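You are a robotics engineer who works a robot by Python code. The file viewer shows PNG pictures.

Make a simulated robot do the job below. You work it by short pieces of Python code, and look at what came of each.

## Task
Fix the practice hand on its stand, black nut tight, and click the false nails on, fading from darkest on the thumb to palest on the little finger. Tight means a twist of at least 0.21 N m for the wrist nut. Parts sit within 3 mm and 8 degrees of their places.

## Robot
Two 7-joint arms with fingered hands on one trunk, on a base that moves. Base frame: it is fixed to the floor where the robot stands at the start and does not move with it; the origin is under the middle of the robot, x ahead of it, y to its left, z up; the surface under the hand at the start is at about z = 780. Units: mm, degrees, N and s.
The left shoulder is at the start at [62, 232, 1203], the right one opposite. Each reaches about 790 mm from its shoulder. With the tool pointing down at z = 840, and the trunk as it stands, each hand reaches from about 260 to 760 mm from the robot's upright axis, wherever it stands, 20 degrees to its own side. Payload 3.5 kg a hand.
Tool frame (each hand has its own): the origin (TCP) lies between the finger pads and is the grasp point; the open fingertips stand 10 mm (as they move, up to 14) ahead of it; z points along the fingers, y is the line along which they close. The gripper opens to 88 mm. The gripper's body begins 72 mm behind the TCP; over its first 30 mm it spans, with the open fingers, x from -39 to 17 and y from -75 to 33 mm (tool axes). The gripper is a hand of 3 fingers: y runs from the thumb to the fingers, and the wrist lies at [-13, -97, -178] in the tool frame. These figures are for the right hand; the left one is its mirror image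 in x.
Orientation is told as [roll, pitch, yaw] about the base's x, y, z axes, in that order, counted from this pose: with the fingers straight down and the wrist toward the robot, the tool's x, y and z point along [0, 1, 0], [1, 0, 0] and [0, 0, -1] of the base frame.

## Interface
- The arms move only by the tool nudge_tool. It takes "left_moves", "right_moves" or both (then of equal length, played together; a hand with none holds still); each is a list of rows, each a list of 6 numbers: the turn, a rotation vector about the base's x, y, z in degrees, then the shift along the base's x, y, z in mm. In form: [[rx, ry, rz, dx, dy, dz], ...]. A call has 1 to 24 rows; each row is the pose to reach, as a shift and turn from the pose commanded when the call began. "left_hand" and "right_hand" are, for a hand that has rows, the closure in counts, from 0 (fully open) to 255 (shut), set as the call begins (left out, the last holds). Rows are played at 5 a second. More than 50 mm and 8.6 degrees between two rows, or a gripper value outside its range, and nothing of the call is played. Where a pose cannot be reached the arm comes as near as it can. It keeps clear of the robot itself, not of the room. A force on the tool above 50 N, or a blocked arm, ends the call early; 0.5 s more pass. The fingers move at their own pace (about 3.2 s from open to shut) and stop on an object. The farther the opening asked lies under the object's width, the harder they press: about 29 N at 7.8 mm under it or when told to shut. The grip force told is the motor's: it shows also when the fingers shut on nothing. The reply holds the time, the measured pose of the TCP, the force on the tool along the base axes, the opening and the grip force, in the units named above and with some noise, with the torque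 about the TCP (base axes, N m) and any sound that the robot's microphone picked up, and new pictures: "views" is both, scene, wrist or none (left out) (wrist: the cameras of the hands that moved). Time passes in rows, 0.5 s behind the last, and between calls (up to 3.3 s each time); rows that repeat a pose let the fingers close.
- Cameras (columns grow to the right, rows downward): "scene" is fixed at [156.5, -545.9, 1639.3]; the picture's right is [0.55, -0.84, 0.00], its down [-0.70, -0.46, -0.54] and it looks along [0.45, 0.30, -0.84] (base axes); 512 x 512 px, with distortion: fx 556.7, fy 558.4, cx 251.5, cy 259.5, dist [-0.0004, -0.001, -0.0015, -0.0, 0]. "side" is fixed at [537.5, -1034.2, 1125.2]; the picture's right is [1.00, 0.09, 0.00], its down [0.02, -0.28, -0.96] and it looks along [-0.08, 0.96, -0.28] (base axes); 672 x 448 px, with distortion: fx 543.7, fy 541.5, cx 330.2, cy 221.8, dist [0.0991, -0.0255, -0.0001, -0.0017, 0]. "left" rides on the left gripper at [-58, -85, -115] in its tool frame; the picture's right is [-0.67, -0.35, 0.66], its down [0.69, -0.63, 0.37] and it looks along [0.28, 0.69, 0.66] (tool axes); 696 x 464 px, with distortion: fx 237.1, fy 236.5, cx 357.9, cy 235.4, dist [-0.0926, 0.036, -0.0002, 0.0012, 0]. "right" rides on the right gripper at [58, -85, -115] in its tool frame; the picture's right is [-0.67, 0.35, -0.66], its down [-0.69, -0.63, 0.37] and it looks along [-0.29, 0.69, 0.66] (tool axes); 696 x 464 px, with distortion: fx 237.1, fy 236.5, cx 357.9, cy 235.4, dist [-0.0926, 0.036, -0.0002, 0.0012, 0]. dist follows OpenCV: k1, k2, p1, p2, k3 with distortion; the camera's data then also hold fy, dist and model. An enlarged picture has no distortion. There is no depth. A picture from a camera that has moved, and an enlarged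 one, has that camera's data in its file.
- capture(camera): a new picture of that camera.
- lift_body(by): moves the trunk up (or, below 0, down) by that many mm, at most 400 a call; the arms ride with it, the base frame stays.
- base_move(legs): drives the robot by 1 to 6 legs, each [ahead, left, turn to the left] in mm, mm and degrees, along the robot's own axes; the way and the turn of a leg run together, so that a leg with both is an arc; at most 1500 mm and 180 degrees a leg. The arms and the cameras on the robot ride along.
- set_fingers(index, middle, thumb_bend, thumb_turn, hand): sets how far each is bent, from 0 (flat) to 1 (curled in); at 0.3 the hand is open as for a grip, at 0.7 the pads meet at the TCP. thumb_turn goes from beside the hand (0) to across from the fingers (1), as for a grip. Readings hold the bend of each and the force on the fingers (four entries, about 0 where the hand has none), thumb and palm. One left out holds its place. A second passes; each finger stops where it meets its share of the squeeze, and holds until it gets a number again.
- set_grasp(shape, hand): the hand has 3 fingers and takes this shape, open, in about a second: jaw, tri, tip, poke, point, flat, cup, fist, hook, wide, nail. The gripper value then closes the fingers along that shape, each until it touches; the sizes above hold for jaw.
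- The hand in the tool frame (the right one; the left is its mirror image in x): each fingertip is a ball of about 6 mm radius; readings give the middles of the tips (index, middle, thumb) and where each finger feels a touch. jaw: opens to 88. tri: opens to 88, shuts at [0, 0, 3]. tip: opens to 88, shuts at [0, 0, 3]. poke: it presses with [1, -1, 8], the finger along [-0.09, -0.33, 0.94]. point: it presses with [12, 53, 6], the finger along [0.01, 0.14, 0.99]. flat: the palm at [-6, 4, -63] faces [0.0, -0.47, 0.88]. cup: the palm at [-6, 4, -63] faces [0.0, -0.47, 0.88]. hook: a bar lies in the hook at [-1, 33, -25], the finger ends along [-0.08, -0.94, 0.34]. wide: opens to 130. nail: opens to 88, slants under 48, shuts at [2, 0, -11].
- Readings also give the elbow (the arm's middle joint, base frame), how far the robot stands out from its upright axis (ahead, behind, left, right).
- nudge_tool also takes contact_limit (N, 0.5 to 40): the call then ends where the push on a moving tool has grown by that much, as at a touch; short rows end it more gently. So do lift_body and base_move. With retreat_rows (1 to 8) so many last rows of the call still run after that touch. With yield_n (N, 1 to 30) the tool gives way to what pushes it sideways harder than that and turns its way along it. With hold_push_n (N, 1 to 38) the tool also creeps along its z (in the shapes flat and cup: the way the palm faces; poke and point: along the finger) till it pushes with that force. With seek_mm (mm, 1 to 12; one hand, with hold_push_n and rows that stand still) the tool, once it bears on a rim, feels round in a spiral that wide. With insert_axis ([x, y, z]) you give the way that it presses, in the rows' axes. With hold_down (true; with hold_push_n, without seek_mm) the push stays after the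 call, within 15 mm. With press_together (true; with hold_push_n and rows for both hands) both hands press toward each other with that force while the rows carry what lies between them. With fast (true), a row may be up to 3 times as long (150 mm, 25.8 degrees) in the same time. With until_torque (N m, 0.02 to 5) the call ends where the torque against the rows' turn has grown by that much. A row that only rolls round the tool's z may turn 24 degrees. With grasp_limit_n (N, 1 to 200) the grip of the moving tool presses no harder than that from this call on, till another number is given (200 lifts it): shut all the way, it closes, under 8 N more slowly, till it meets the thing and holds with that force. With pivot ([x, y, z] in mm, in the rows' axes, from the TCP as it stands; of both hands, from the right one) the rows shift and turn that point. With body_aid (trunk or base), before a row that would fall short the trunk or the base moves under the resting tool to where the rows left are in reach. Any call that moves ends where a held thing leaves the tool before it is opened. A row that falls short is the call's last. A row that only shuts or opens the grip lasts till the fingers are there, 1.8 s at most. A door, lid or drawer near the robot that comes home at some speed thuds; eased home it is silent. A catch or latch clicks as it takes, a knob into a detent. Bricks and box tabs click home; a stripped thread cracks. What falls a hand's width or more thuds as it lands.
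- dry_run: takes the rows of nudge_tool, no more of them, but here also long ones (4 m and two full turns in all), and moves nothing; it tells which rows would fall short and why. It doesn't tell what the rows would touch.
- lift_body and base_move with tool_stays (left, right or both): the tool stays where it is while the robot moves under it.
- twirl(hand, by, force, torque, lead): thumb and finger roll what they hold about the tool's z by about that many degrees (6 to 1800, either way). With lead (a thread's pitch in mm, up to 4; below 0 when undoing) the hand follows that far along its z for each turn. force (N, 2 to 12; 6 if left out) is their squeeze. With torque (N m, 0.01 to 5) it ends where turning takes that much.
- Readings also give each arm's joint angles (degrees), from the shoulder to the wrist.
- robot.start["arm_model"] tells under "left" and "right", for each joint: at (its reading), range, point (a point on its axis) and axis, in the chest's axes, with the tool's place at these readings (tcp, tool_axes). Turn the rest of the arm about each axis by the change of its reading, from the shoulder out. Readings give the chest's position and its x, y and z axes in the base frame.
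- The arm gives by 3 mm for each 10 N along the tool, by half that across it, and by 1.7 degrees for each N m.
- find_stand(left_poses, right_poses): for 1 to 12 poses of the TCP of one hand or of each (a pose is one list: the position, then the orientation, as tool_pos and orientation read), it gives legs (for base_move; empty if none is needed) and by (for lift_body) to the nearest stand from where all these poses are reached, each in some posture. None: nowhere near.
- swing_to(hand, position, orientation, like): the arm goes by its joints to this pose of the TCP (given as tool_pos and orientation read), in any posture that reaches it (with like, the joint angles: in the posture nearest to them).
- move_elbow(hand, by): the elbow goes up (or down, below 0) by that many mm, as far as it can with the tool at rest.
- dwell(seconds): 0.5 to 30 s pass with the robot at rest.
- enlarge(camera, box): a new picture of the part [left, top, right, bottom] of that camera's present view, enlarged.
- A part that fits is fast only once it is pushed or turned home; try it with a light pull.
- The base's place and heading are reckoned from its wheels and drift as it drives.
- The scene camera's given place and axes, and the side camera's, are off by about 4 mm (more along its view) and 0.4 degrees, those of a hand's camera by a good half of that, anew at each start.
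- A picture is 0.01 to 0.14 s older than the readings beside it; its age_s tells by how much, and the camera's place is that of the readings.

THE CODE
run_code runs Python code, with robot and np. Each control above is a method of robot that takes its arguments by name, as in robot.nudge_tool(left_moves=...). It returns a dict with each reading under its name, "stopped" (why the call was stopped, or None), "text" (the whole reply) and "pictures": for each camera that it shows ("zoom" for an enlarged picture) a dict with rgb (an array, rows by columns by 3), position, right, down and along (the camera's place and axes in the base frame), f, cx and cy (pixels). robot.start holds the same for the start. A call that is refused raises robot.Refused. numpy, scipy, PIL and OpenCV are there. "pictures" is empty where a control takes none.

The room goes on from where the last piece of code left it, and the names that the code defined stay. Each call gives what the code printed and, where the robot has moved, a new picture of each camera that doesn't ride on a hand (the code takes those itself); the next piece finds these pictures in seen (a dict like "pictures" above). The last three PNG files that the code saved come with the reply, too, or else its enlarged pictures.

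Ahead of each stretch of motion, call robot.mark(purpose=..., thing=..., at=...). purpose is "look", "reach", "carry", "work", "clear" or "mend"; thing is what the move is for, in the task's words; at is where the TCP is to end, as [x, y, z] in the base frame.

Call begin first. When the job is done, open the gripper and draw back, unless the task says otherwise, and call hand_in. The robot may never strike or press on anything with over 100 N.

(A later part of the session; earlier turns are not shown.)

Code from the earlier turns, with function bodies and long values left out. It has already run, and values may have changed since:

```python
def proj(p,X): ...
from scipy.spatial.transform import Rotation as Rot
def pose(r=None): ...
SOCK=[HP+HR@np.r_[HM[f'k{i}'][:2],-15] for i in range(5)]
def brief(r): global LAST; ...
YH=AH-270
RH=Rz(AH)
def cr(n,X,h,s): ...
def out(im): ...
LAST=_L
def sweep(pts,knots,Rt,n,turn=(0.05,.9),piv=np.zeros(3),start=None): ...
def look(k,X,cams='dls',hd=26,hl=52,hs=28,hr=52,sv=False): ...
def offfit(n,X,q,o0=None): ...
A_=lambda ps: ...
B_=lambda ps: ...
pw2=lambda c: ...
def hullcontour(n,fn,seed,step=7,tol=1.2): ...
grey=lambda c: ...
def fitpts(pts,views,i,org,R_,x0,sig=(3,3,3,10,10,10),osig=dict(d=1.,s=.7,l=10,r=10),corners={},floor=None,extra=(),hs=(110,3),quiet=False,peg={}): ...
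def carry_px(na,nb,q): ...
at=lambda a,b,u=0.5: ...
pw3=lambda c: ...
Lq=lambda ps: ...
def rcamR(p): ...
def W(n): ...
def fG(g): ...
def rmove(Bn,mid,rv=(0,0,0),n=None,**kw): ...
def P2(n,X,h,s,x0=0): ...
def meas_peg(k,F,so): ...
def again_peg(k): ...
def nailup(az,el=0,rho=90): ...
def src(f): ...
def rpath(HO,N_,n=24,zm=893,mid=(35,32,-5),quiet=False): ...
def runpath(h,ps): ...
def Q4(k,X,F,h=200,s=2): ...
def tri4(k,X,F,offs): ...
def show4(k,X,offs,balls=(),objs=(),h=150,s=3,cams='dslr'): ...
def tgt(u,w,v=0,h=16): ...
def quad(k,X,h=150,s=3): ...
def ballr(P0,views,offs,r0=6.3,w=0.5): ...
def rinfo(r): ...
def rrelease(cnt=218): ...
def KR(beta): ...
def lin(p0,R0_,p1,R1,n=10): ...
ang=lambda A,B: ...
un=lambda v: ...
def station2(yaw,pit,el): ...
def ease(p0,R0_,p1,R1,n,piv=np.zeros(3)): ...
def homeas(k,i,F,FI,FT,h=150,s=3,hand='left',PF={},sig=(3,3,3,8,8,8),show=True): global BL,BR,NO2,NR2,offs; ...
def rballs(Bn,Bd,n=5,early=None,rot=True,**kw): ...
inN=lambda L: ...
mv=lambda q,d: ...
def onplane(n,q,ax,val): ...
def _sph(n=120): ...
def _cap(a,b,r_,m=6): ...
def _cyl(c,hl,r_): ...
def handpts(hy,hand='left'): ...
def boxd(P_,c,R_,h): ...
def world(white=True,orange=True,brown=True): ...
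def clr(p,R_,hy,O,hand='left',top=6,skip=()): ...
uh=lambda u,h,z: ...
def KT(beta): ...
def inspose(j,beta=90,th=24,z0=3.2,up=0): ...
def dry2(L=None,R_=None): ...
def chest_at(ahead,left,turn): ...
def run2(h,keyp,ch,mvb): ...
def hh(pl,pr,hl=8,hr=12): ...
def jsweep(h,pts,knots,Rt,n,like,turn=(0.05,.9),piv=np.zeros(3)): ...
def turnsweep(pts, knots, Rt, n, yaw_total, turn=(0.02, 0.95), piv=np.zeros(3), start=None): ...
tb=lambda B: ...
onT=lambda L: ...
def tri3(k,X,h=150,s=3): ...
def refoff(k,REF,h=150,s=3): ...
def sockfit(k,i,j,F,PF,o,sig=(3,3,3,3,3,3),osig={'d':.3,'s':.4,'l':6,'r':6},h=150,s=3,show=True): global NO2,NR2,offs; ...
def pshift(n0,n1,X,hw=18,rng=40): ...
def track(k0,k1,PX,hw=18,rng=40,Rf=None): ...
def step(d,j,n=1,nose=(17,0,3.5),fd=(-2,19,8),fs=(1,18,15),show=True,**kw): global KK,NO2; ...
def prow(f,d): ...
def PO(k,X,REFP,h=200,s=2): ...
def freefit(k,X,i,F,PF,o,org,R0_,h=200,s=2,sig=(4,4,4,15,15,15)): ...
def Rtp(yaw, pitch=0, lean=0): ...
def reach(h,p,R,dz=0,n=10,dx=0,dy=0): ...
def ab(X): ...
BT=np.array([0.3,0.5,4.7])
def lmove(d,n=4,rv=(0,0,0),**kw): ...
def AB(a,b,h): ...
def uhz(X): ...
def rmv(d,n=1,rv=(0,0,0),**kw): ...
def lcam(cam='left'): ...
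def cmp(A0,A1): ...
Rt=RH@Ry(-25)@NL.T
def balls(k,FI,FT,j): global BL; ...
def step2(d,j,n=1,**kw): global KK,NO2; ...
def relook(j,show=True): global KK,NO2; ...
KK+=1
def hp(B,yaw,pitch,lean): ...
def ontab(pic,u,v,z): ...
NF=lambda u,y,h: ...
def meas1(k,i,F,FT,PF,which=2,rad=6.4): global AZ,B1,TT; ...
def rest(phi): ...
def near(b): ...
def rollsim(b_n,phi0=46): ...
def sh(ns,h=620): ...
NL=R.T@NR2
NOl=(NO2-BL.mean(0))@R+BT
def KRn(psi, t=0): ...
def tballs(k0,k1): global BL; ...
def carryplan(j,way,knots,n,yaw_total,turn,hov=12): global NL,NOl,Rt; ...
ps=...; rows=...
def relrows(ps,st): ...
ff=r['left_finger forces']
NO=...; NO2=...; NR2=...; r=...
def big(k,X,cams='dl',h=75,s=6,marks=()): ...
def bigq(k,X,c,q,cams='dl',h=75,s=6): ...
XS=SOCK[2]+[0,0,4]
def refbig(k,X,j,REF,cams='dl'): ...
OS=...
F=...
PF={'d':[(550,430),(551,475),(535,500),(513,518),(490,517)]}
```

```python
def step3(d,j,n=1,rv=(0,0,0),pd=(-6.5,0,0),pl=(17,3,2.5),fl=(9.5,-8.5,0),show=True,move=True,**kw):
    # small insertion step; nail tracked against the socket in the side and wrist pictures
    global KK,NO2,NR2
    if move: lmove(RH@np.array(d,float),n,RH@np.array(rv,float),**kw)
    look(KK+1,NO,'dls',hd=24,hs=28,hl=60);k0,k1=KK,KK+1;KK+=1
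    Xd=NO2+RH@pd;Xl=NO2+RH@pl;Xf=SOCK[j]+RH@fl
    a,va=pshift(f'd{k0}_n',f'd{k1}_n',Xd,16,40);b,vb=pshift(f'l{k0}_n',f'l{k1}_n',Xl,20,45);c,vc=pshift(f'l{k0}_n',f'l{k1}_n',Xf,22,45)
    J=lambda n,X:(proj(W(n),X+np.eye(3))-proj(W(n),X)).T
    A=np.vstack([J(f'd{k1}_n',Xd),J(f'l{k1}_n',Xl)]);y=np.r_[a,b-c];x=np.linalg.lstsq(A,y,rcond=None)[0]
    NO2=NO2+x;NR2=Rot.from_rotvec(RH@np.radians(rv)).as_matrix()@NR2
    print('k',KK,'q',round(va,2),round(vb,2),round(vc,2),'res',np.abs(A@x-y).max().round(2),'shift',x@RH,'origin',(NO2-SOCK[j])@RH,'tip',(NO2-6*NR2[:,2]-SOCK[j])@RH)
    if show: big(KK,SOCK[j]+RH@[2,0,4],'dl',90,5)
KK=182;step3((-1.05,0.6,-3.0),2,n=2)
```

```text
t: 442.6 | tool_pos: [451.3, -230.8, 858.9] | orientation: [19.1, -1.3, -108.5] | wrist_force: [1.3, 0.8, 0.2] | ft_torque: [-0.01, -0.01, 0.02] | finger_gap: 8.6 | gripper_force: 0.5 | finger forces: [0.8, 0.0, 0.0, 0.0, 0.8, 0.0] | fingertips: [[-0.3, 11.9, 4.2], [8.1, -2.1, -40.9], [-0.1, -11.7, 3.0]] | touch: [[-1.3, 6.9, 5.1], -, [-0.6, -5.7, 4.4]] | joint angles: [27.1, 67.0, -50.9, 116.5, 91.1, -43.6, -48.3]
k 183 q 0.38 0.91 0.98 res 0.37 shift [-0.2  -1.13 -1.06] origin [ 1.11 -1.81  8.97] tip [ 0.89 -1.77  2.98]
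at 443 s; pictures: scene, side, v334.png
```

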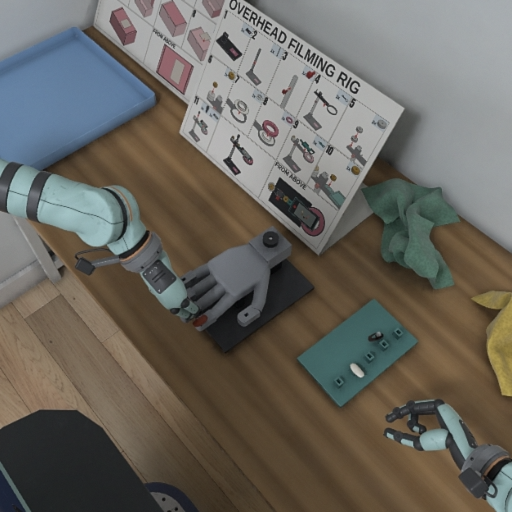

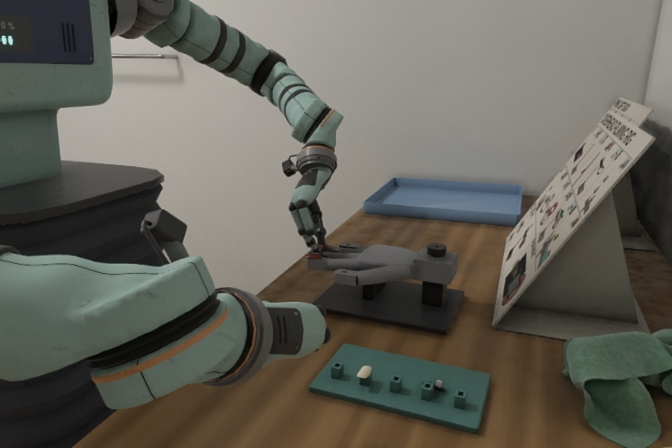

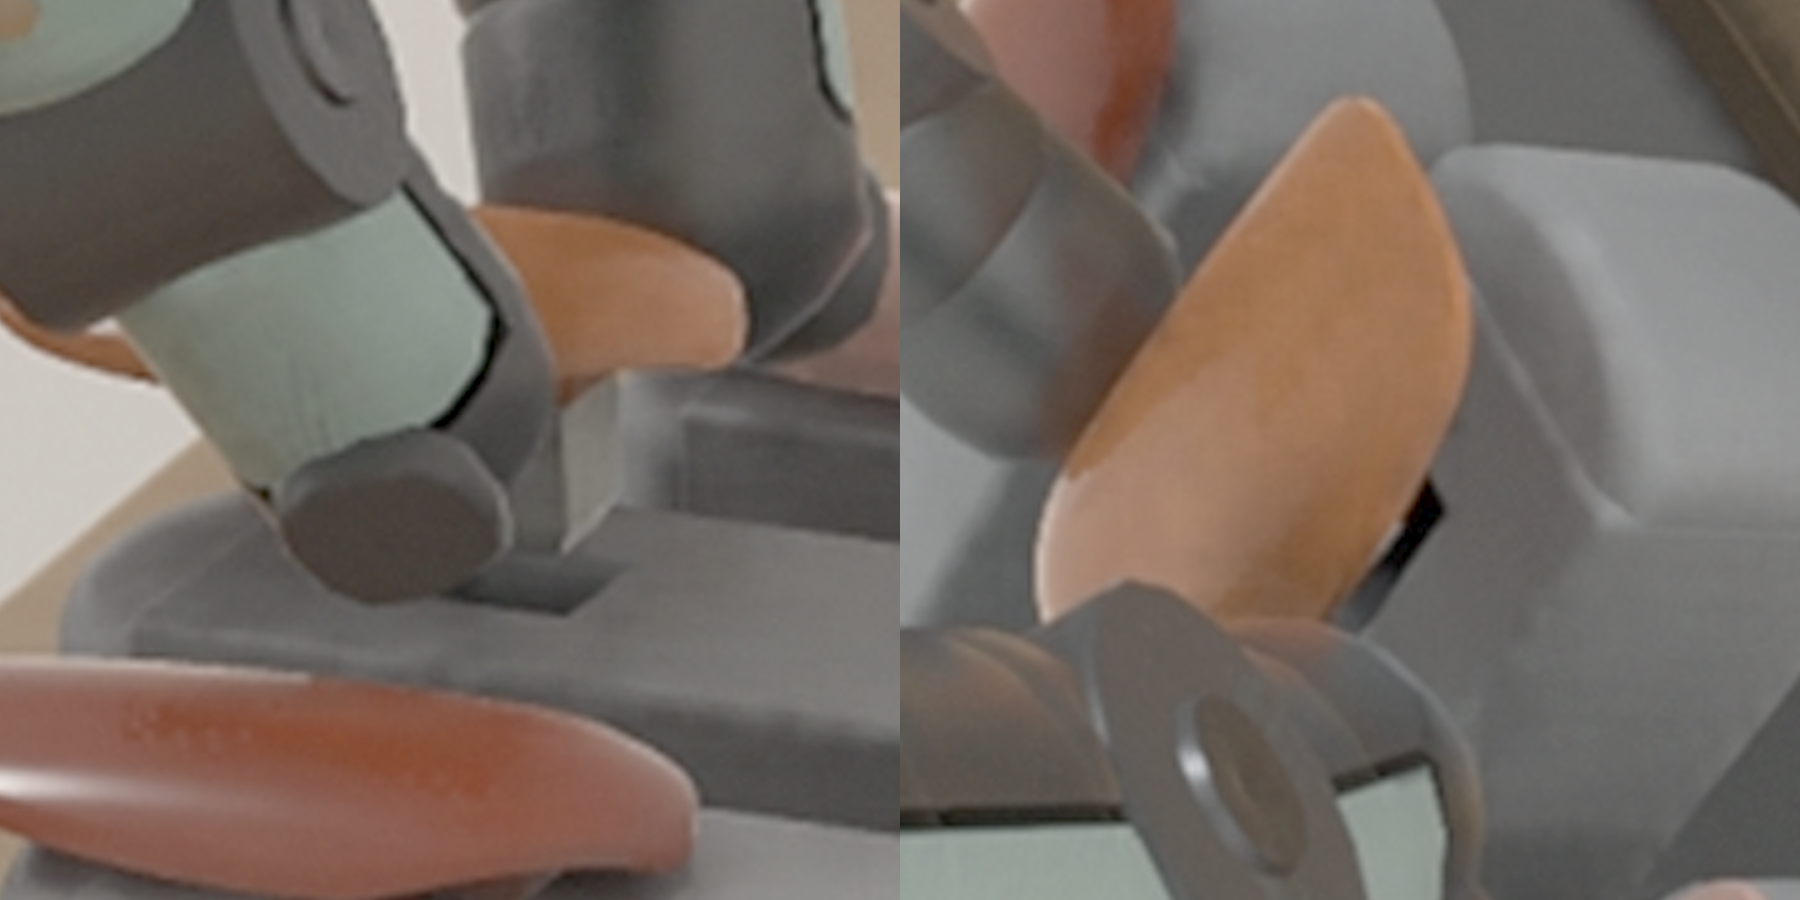

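```python
NO2=SOCK[2]+RH@[1.32,-0.68,10.03];KK=182
step3(None,2,pd=(-3,0,3.5),move=False,show=False)
o=bigq(183,SOCK[2]+RH@[2,0,4],'l',[(1446,510)],'dl',90,5);print(o)
# check against the scene camera's view of the knuckles
print(pshift('s182_n','s183_n',SOCK[2]+RH@[2,30,45],25,30),(proj(W('s183_n'),NO2+[0,0,35])-proj(W('s183_n'),SOCK[2]+RH@[1.32,-0.68,45.03])))
```

```text
k 183 q 0.99 0.91 0.98 res 0.34 shift [-1.43  0.35 -2.54] origin [-0.11 -0.33  7.49] tip [-0.34 -0.29  1.49]
[[370.2 243. ]]
(array([8.23, 4.17]), 0.9956486821174622) [[9.68 4.17]]
at 443 s; pictures: 2163_zoom.png, 2165_zoom.png, 2167_zoom.png
```

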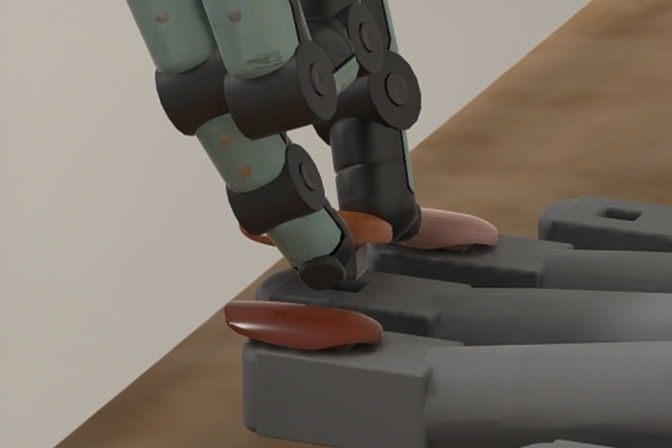

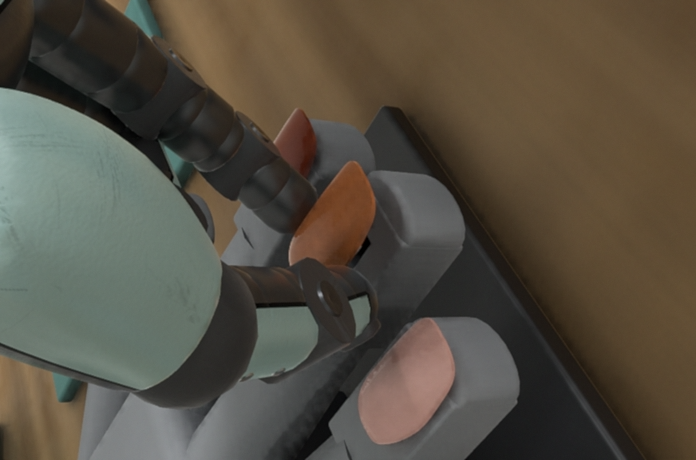

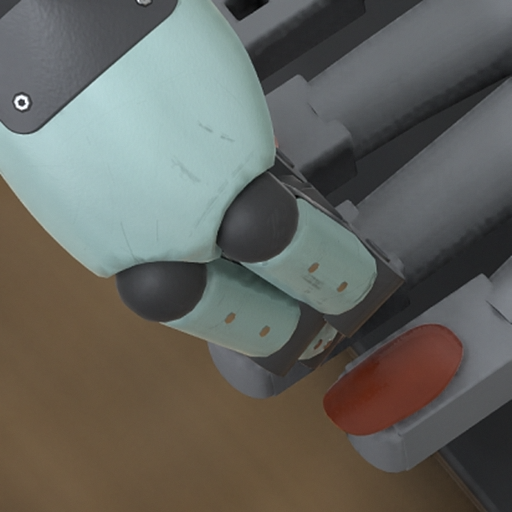

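```python
step3((0.2,0.25,-1.8),2,pd=(-3,0,3.5))
```

```text
t: 443.1 | tool_pos: [449.3, -232.1, 858.6] | orientation: [19.1, -1.3, -108.5] | wrist_force: [-0.2, 0.2, -0.2] | ft_torque: [0.0, 0.01, 0.0] | finger_gap: 8.6 | gripper_force: 0.3 | finger forces: [0.9, 0.1, 0.0, 0.0, 0.8, 0.1] | fingertips: [[-0.3, 11.9, 4.2], [8.1, -2.1, -40.9], [-0.1, -11.7, 3.0]] | touch: [[-1.5, 6.9, 5.1], -, [-1.0, -6.6, 4.3]] | joint angles: [27.0, 66.8, -51.0, 116.4, 90.5, -43.5, -48.1]
k 184 q 0.98 0.77 0.98 res 0.22 shift [ 1.17  0.76 -1.9 ] origin [1.06 0.43 5.59] tip [ 0.83  0.46 -0.41]
at 443 s; pictures: scene, side, v335.png
```

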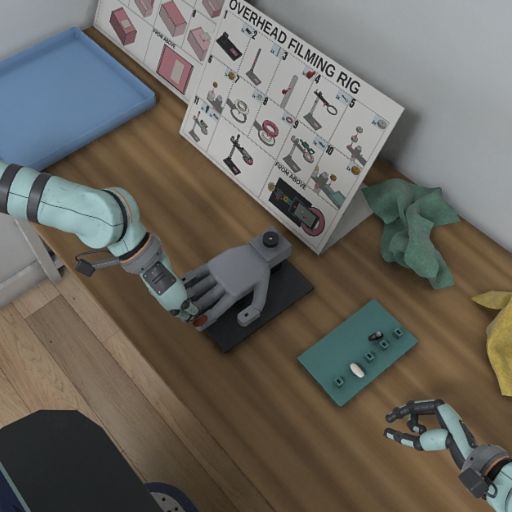

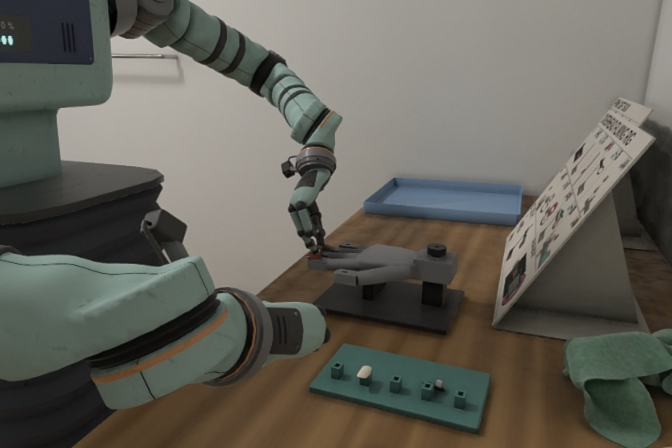

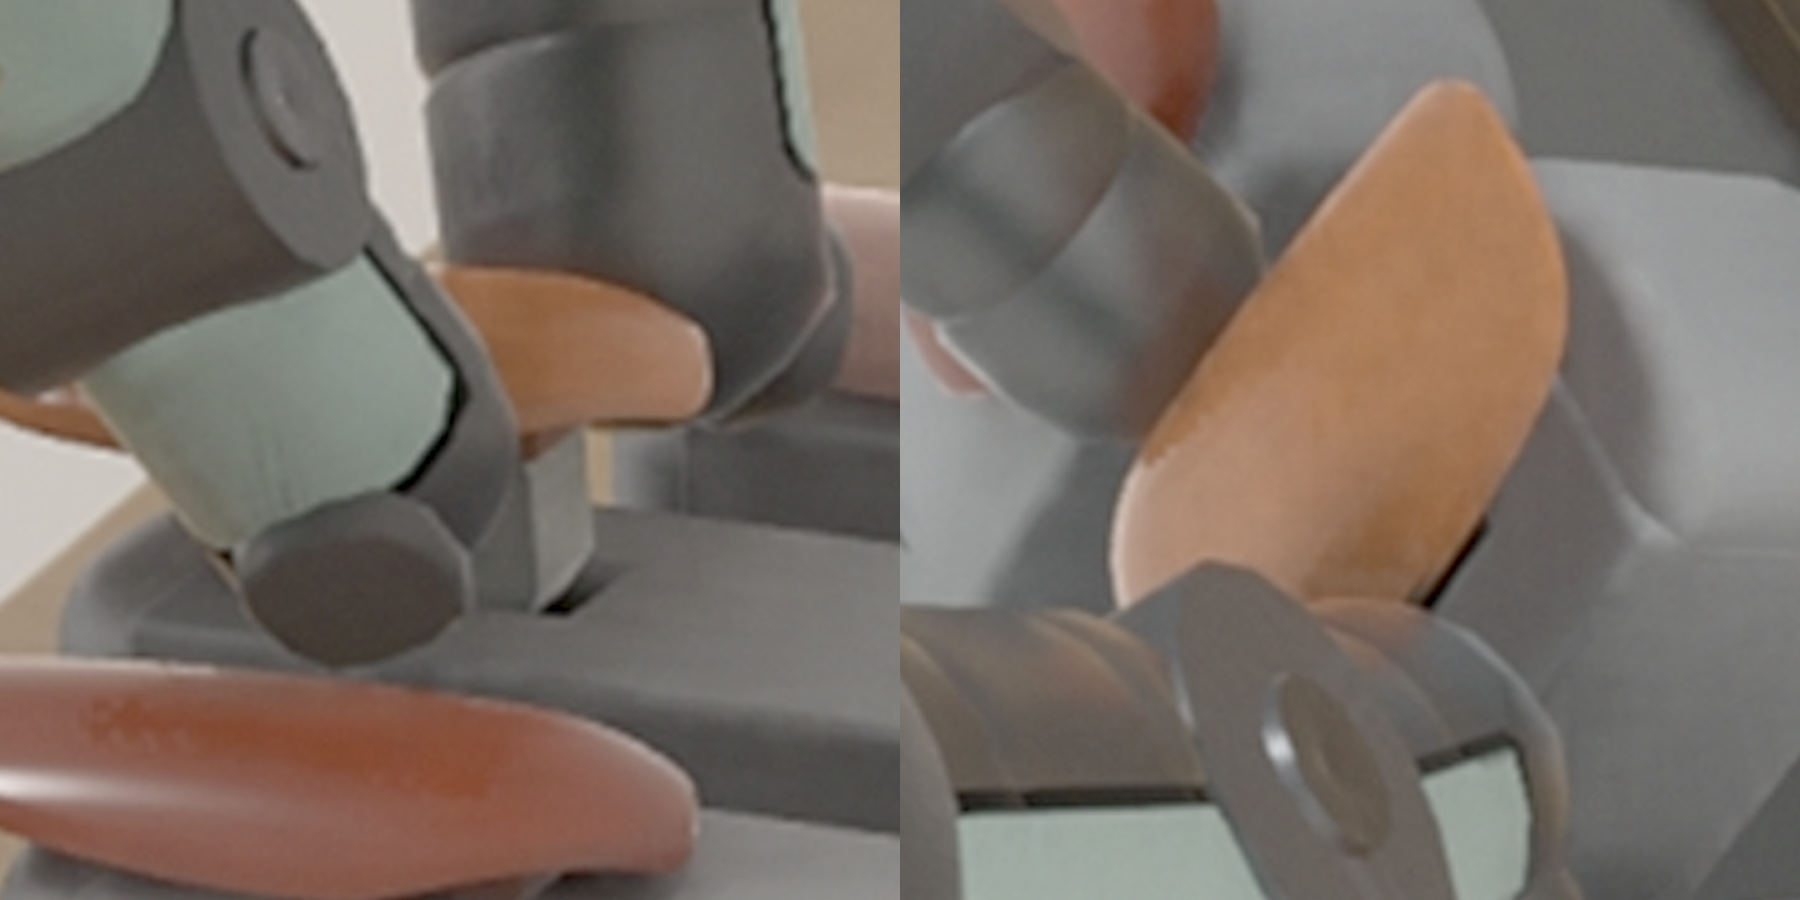

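```python
step3((-0.55,-0.3,-0.6),2,pd=(-3,0,3.5))
```

```text
t: 443.6 | tool_pos: [449.5, -230.4, 857.2] | orientation: [19.1, -1.4, -108.5] | wrist_force: [0.1, -0.4, 0.1] | ft_torque: [0.01, 0.03, -0.02] | finger_gap: 8.6 | gripper_force: 0.2 | finger forces: [0.9, 0.1, 0.0, 0.0, 0.6, 0.0] | fingertips: [[-0.3, 11.9, 4.2], [8.1, -2.1, -40.9], [-0.1, -11.7, 3.0]] | touch: [[-0.7, 7.6, 4.5], -, [-1.2, -6.3, 4.8]] | joint angles: [26.9, 66.8, -51.0, 116.3, 90.8, -43.4, -48.5]
k 185 q 0.98 0.94 0.94 res 0.24 shift [-0.27 -0.37 -0.41] origin [0.78 0.06 5.17] tip [ 0.56  0.1  -0.82]
at 444 s; pictures: scene, side, v336.png
```

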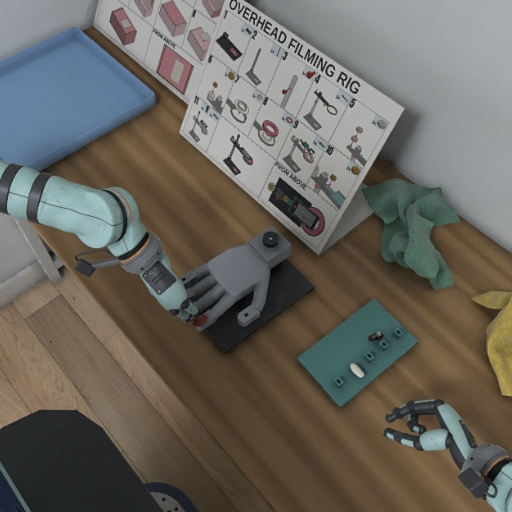

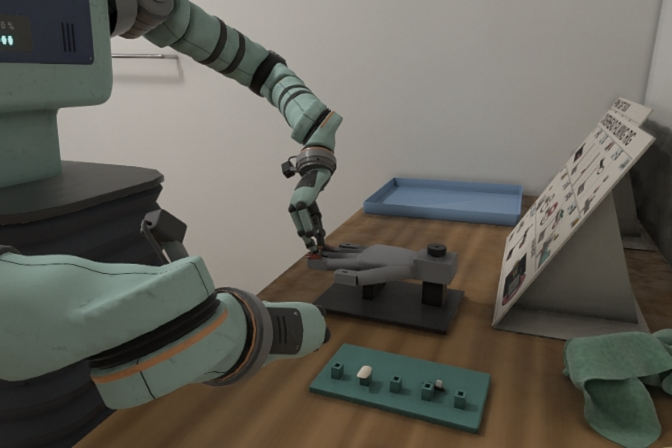

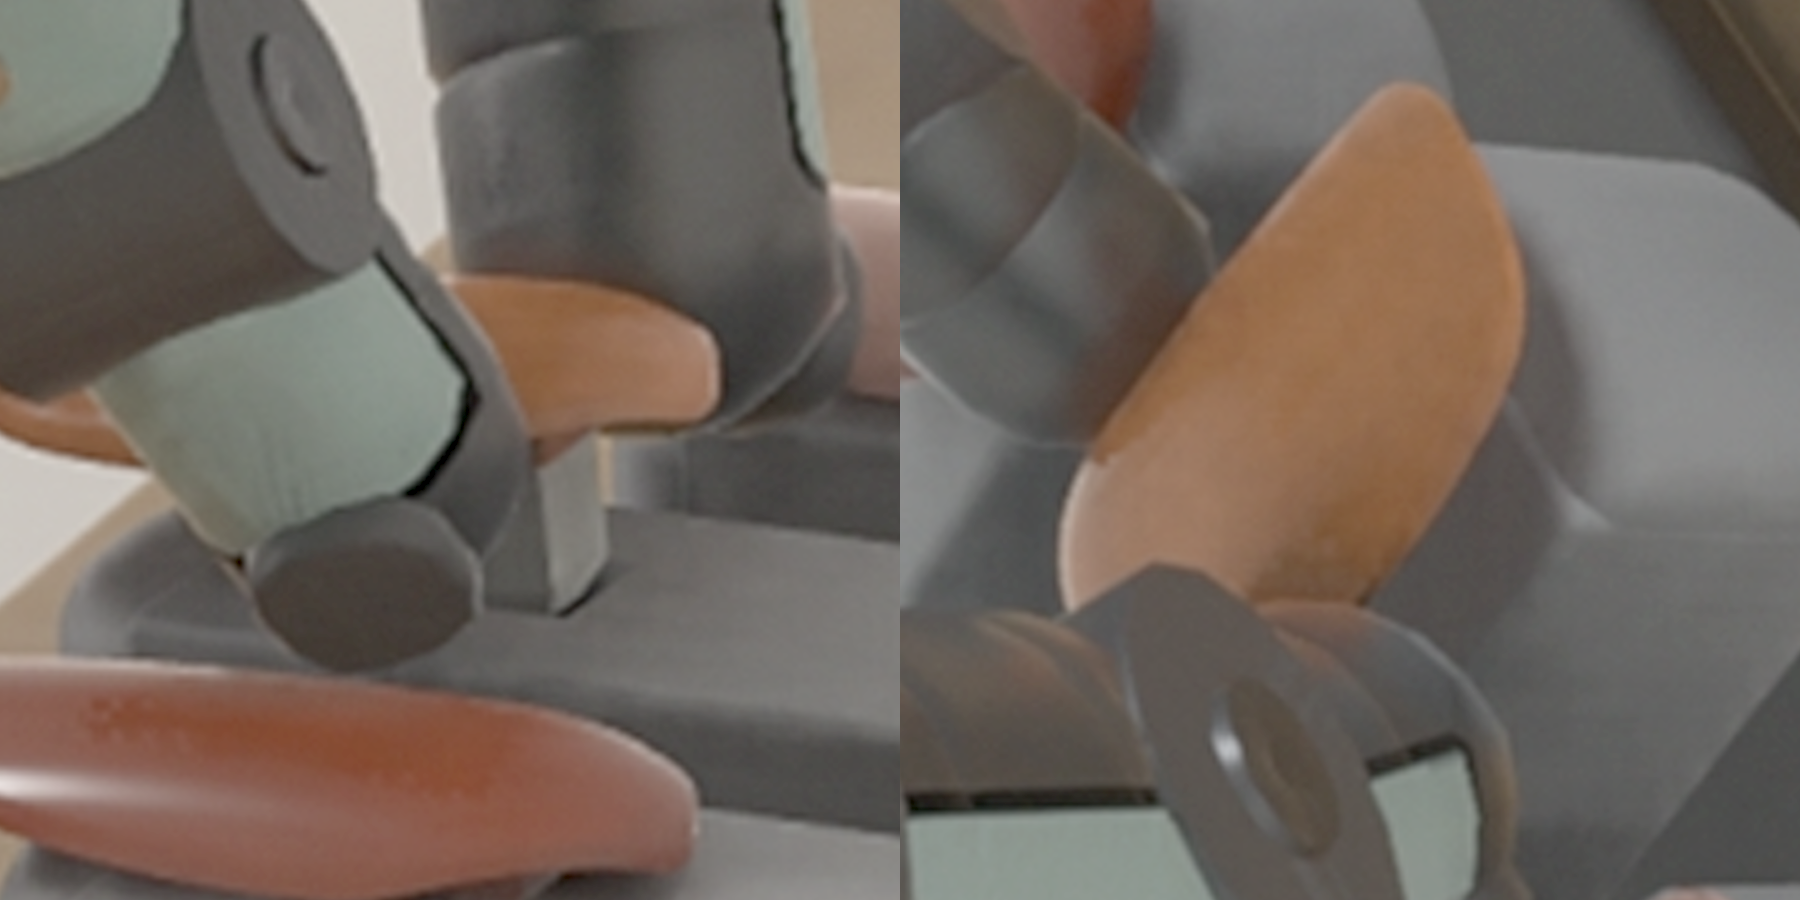

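```python
step3((-0.55,-0.05,-1.3),2,pd=(-3,0,3.5))
```

```text
t: 444.2 | tool_pos: [451.5, -231.2, 858.1] | orientation: [19.1, -1.3, -108.5] | wrist_force: [0.0, -0.4, 0.5] | ft_torque: [0.01, -0.04, 0.01] | finger_gap: 8.6 | gripper_force: 0.3 | finger forces: [0.9, 0.0, 0.0, 0.0, 0.6, 0.0] | fingertips: [[-0.3, 11.9, 4.2], [8.1, -2.1, -40.9], [-0.1, -11.7, 3.0]] | touch: [[-0.6, 7.0, 4.6], -, [-1.9, -5.9, 4.5]] | joint angles: [27.0, 66.6, -51.0, 115.9, 91.0, -43.5, -48.7]
k 186 q 0.95 0.85 0.99 res 1.94 shift [-1.23  0.74 -0.65] origin [-0.44  0.79  4.52] tip [-0.67  0.83 -1.47]
at 444 s; pictures: scene, side, v337.png
```

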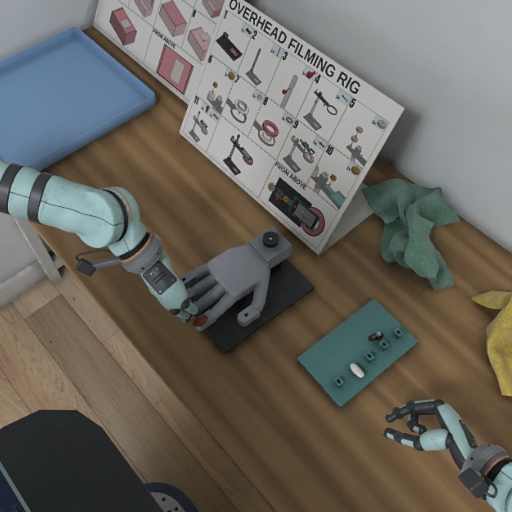

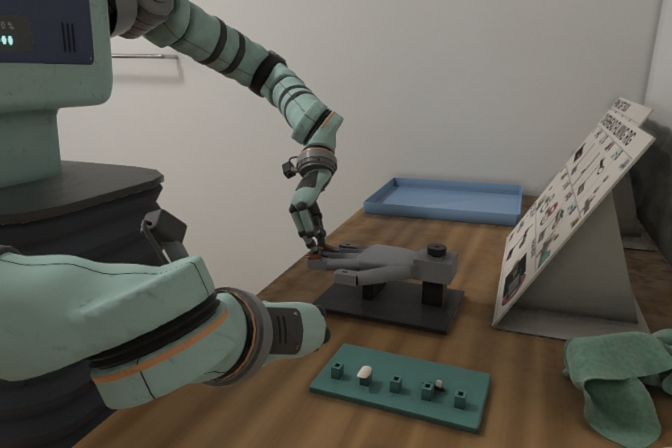

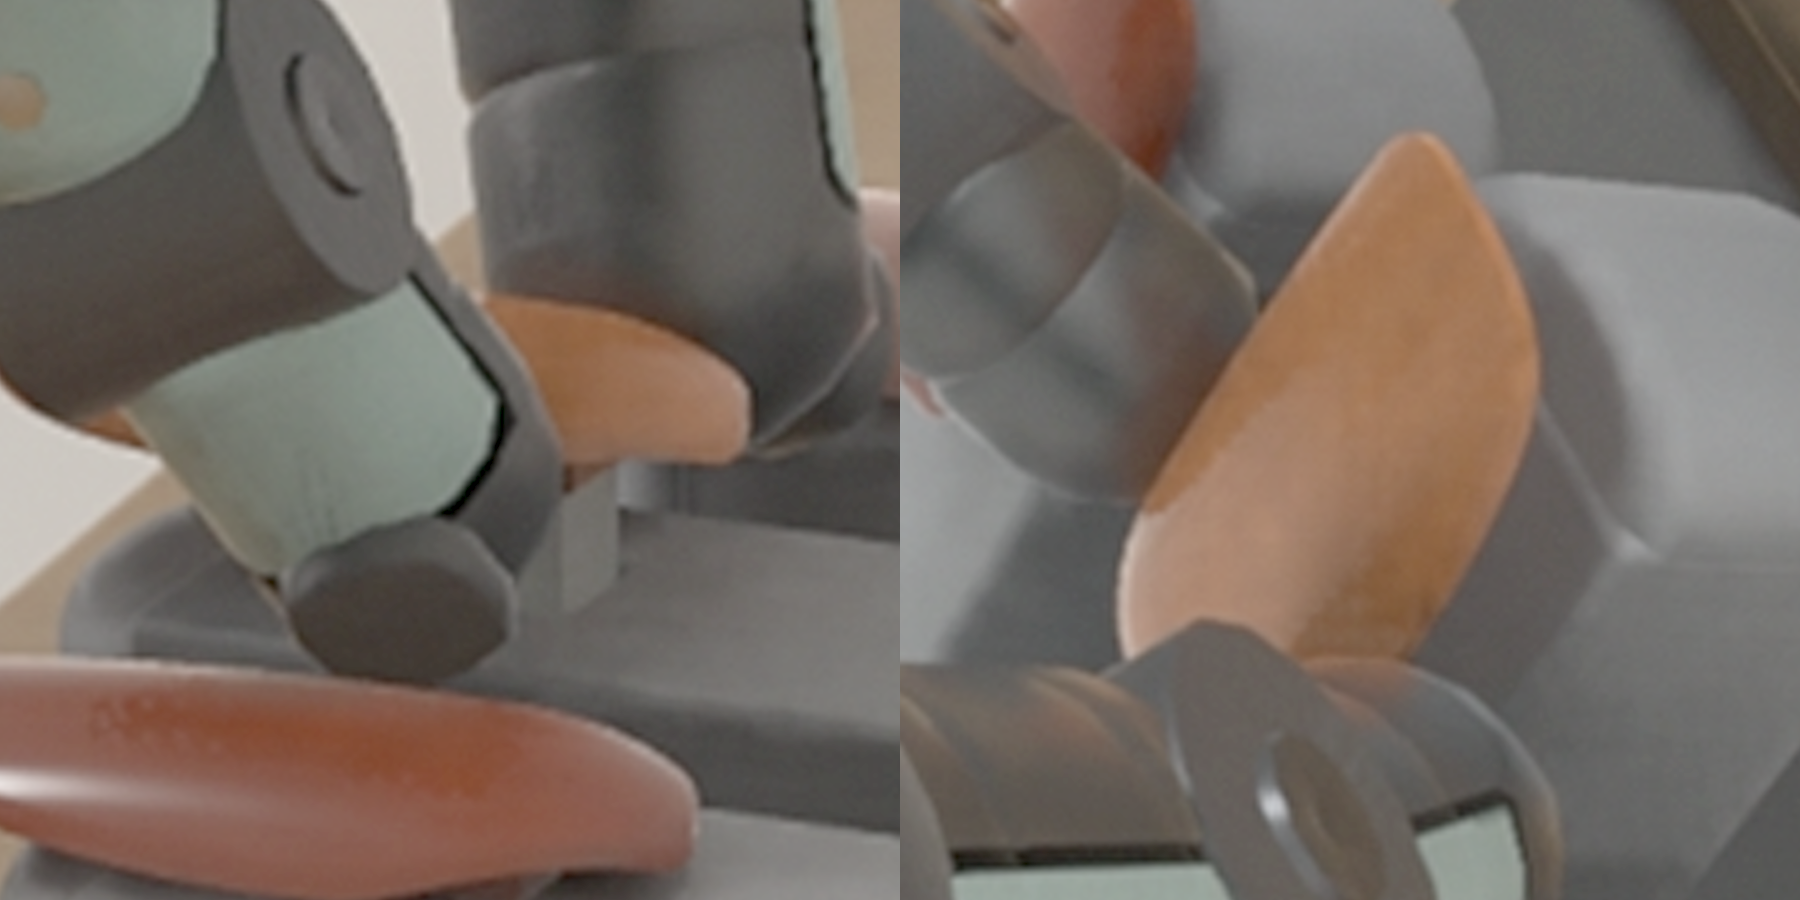

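```python
NO2=SOCK[2]+RH@[-0.35,0.1,4.4]
step3((0.15,0,-1.1),2,pd=(-3,0,3.5),pl=(-5,-10,0))
```

```text
t: 444.6 | tool_pos: [450.4, -230.7, 855.6] | orientation: [19.1, -1.3, -108.5] | wrist_force: [0.4, -0.7, -0.2] | ft_torque: [0.01, -0.06, 0.0] | finger_gap: 8.6 | gripper_force: 0.6 | finger forces: [0.9, 0.1, 0.0, 0.0, 0.7, 0.1] | fingertips: [[-0.3, 11.9, 4.2], [8.1, -2.1, -40.9], [-0.1, -11.7, 3.0]] | touch: [[-1.0, 7.0, 4.8], -, [-1.4, -6.8, 4.7]] | joint angles: [26.9, 66.5, -51.1, 115.8, 90.8, -43.4, -48.9]
k 187 q 0.98 0.99 0.93 res 0.06 shift [ 0.23  0.33 -1.4 ] origin [-0.12  0.43  3.  ] tip [-0.35  0.47 -2.99]
at 445 s; pictures: scene, side, v338.png
```

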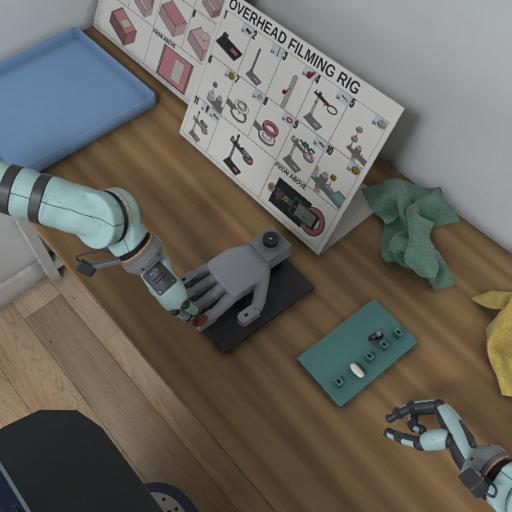

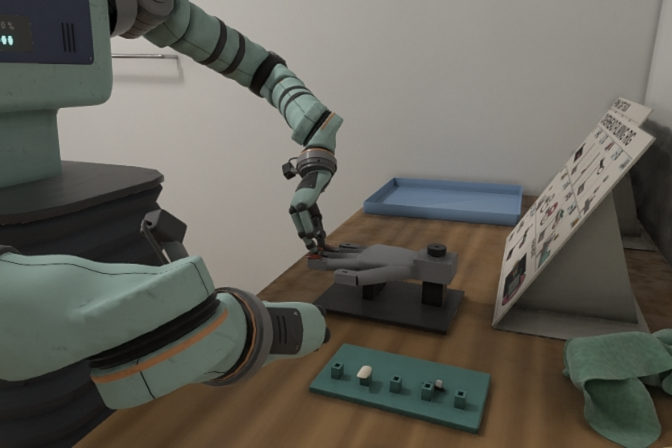

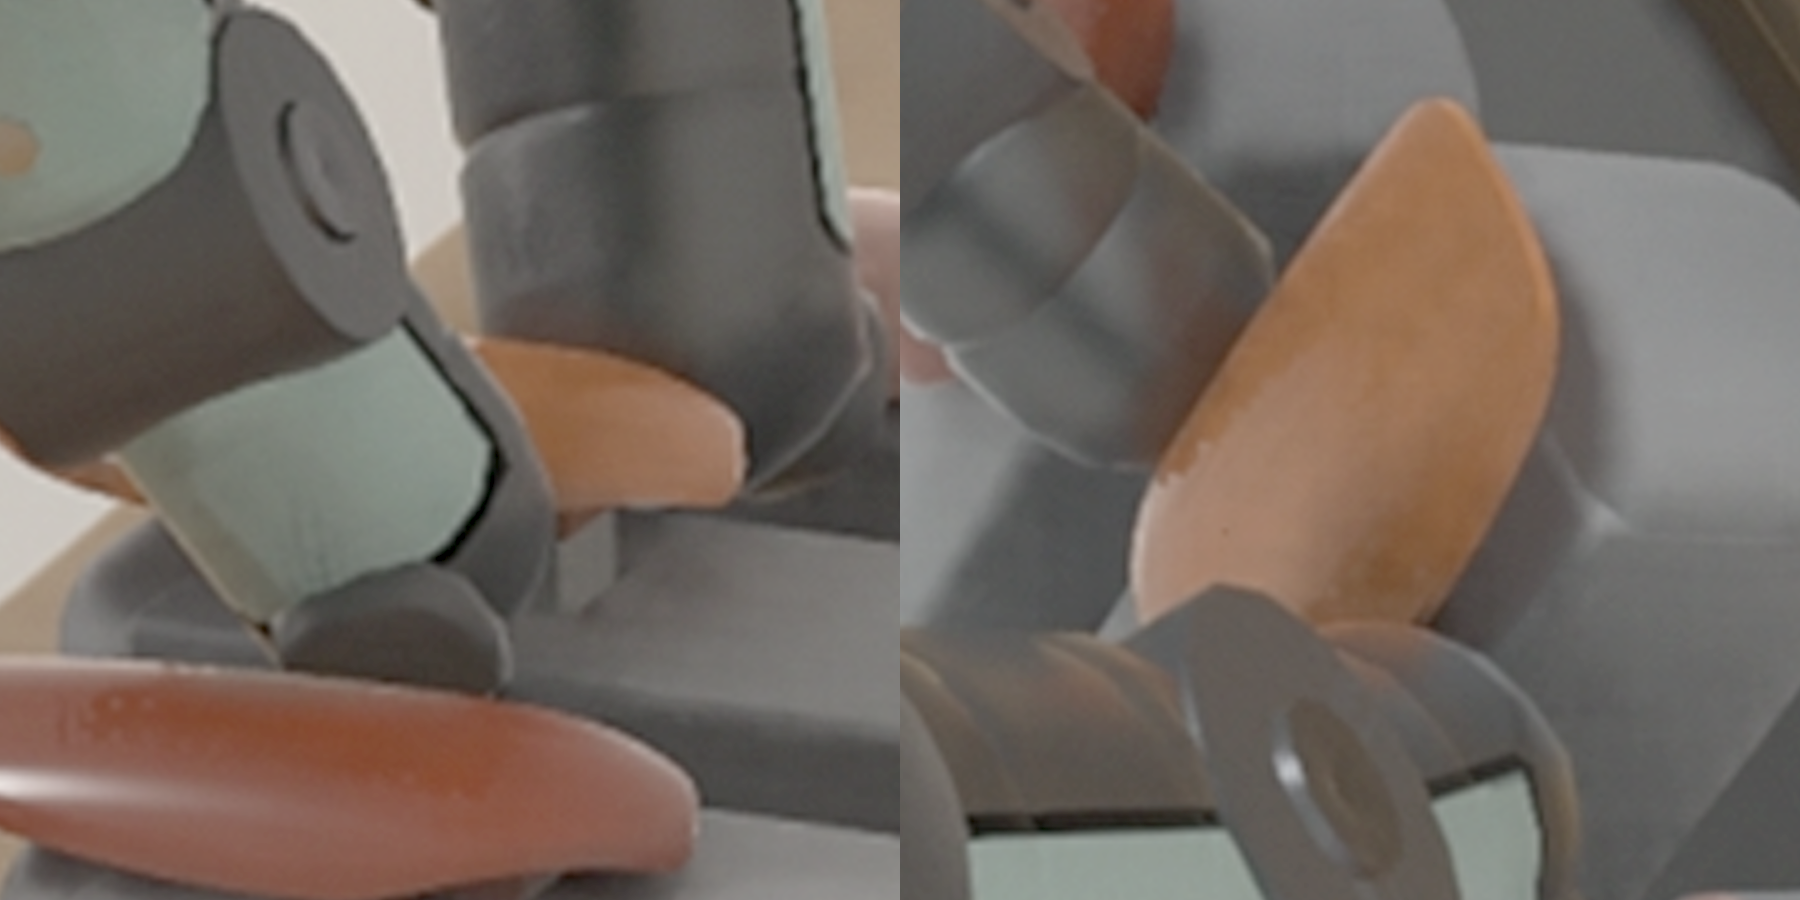

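```python
robot.mark(purpose='clear',thing='orange false nail',at=(pose(LAST)[0]+[0,0,13]).round(1).tolist())
r=robot.nudge_tool(left_moves=[[0]*6],left_hand=205);brief(r)
KK+=1;look(KK,NO,'dls',hd=24,hs=28,hl=60);big(KK,SOCK[2]+RH@[2,0,4],'dl',90,5)
```

```text
t: 445.9 | tool_pos: [452.0, -231.4, 857.0] | orientation: [19.1, -1.4, -108.5] | wrist_force: [-0.1, -2.4, 0.2] | mean force: [-0.5, -0.62, 0.45] | ft_torque: [0.0, 0.01, -0.01] | finger_gap: 17.4 | gripper_force: 0.1 | finger forces: [0.1, 0.0, 0.1, 0.0, 2.2, 0.1] | fingertips: [[0.1, 15.0, 3.8], [8.7, -2.5, -40.6], [-0.5, -14.7, 1.8]] | touch: [-, -, [-2.9, -18.7, 8.2]] | joint angles: [26.9, 66.5, -51.1, 115.8, 90.8, -43.4, -48.8]
at 446 s; pictures: scene, side, v339.png
```

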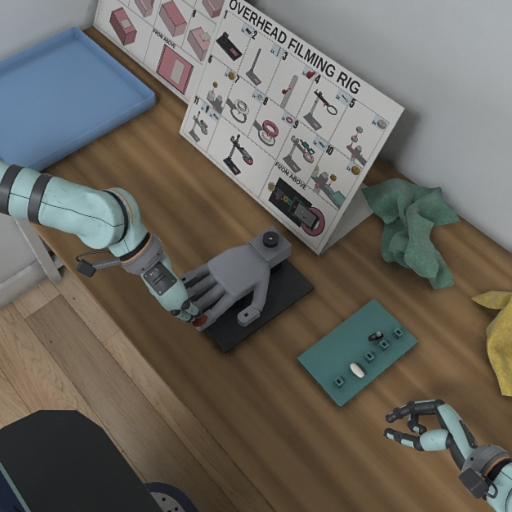

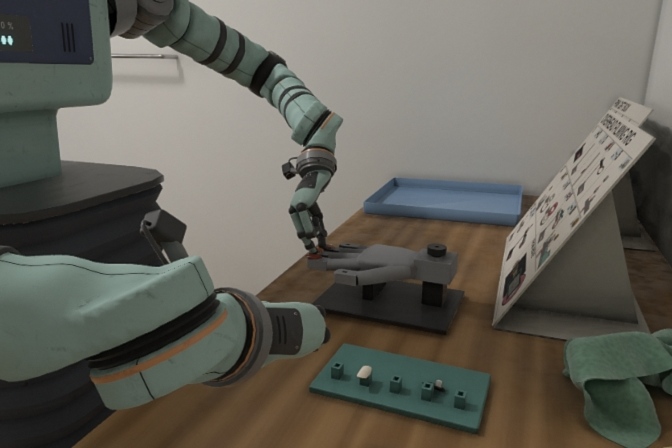

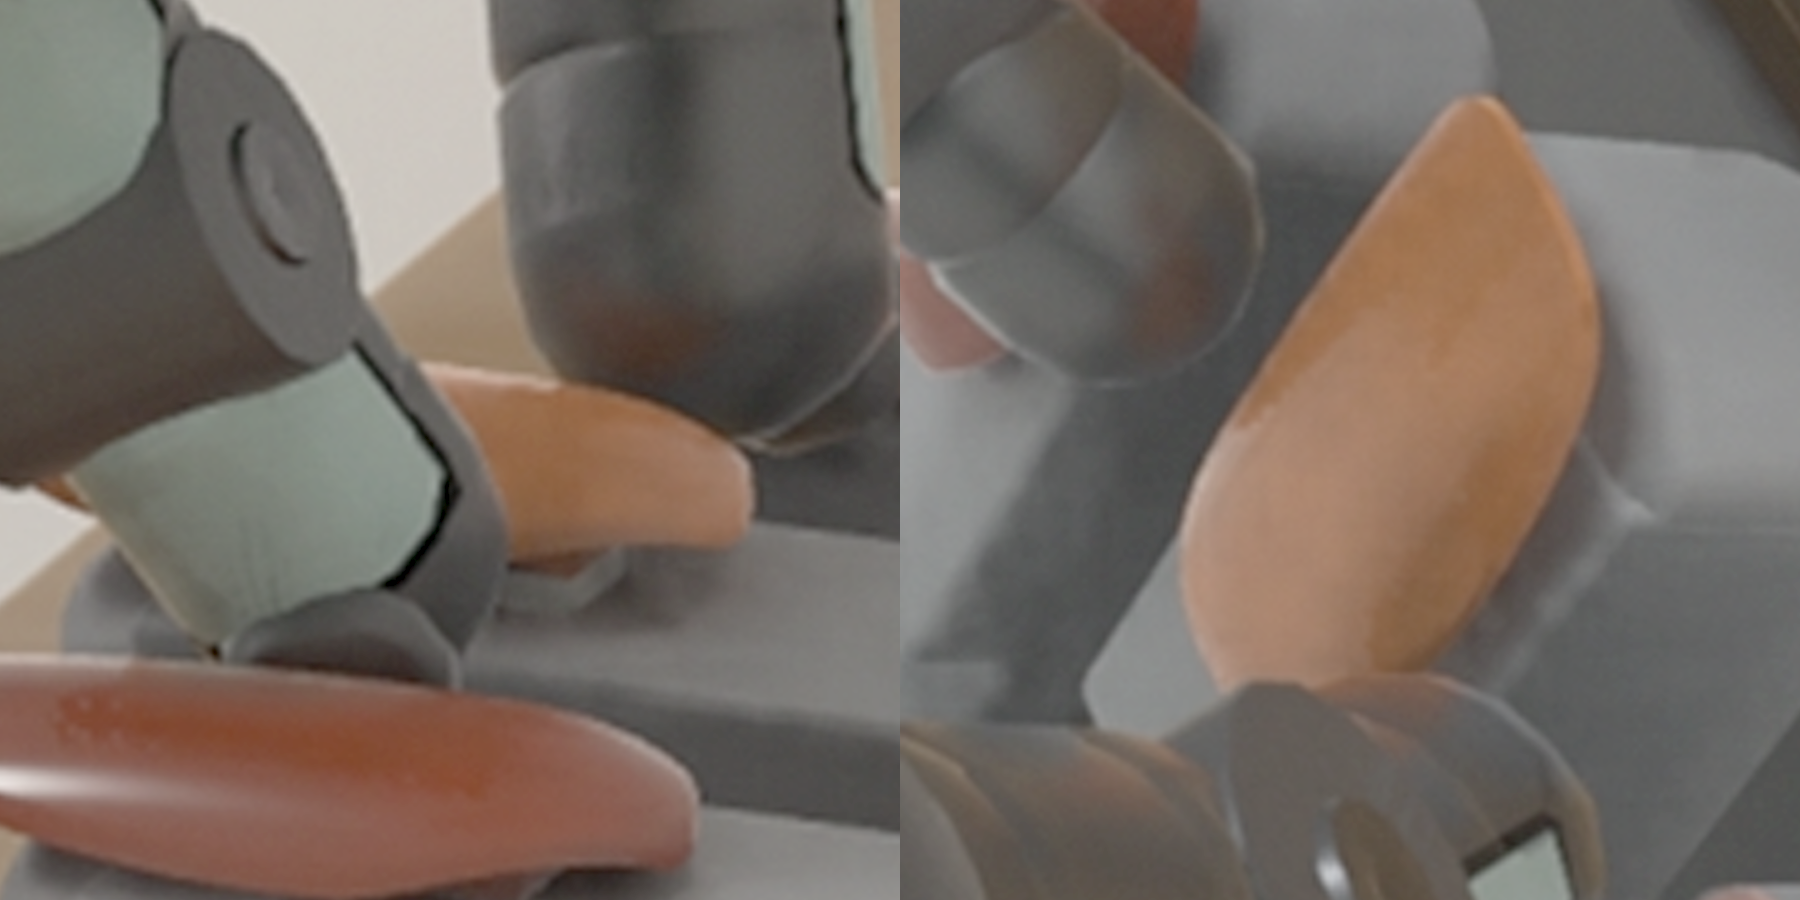

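```python
def presshome(j,m_now,thing,u=0.2):
    p,R=pose(LAST);m0=p+R@BT;d=RH@(np.array([u,0,20])-m_now)
    ps=sweep([m0+[0,0,6],m0+d],[0,.4,1],Rtp(YH,-0.5,0),6,turn=(0.25,1),piv=BT,start=(p,R))
    r=robot.nudge_tool(left_moves=relrows(ps,(p,R)));brief(r)
    robot.mark(purpose='work',thing=thing,at=(SOCK[j]+[0,0,15]).round(1).tolist())
    r=robot.nudge_tool(left_moves=[[0,0,0,0,0,-z] for z in np.arange(.5,13.6,1)],left_hand=255,grasp_limit_n=6,contact_limit=10);brief(r);return r
r=presshome(2,np.array([-1.1,0,5.2]),'orange false nail: click it home')
KK+=1;look(KK,NO,'dls',hd=24,hs=28,hl=60);tri3(KK,NO)
```

```text
t: 447.5 | tool_pos: [450.7, -231.9, 871.1] | orientation: [0.0, -0.3, -108.1] | wrist_force: [-0.2, -0.7, 0.1] | ft_torque: [0.01, -0.02, 0.0] | finger_gap: 16.5 | gripper_force: 0.1 | finger forces: [0.0, 0.0, 0.0, 0.0, 0.0, 0.0] | fingertips: [[0.1, 15.0, 3.8], [8.7, -2.5, -40.6], [0.2, -16.1, 2.9]] | joint angles: [39.7, 64.2, -56.5, 106.9, 114.5, -61.7, -41.5]
t: 451.1 | tool_pos: [451.0, -230.8, 859.7] | orientation: [0.2, -0.3, -108.1] | wrist_force: [-0.6, -1.3, 6.3] | ft_torque: [-0.01, 0.01, 0.0] | finger_gap: 0.2 | gripper_force: 2.6 | finger forces: [8.3, 0.0, 0.0, 0.0, 0.0, 0.0] | fingertips: [[-1.7, 0.4, 3.4], [7.9, -2.7, -43.2], [0.2, -7.8, 3.0]] | touch: [[-3.3, 1.8, 6.8], -, -] | joint angles: [38.5, 63.2, -56.6, 105.2, 114.0, -61.2, -43.4] | heard: snap
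at 451 s; pictures: scene, side, v340.png
```

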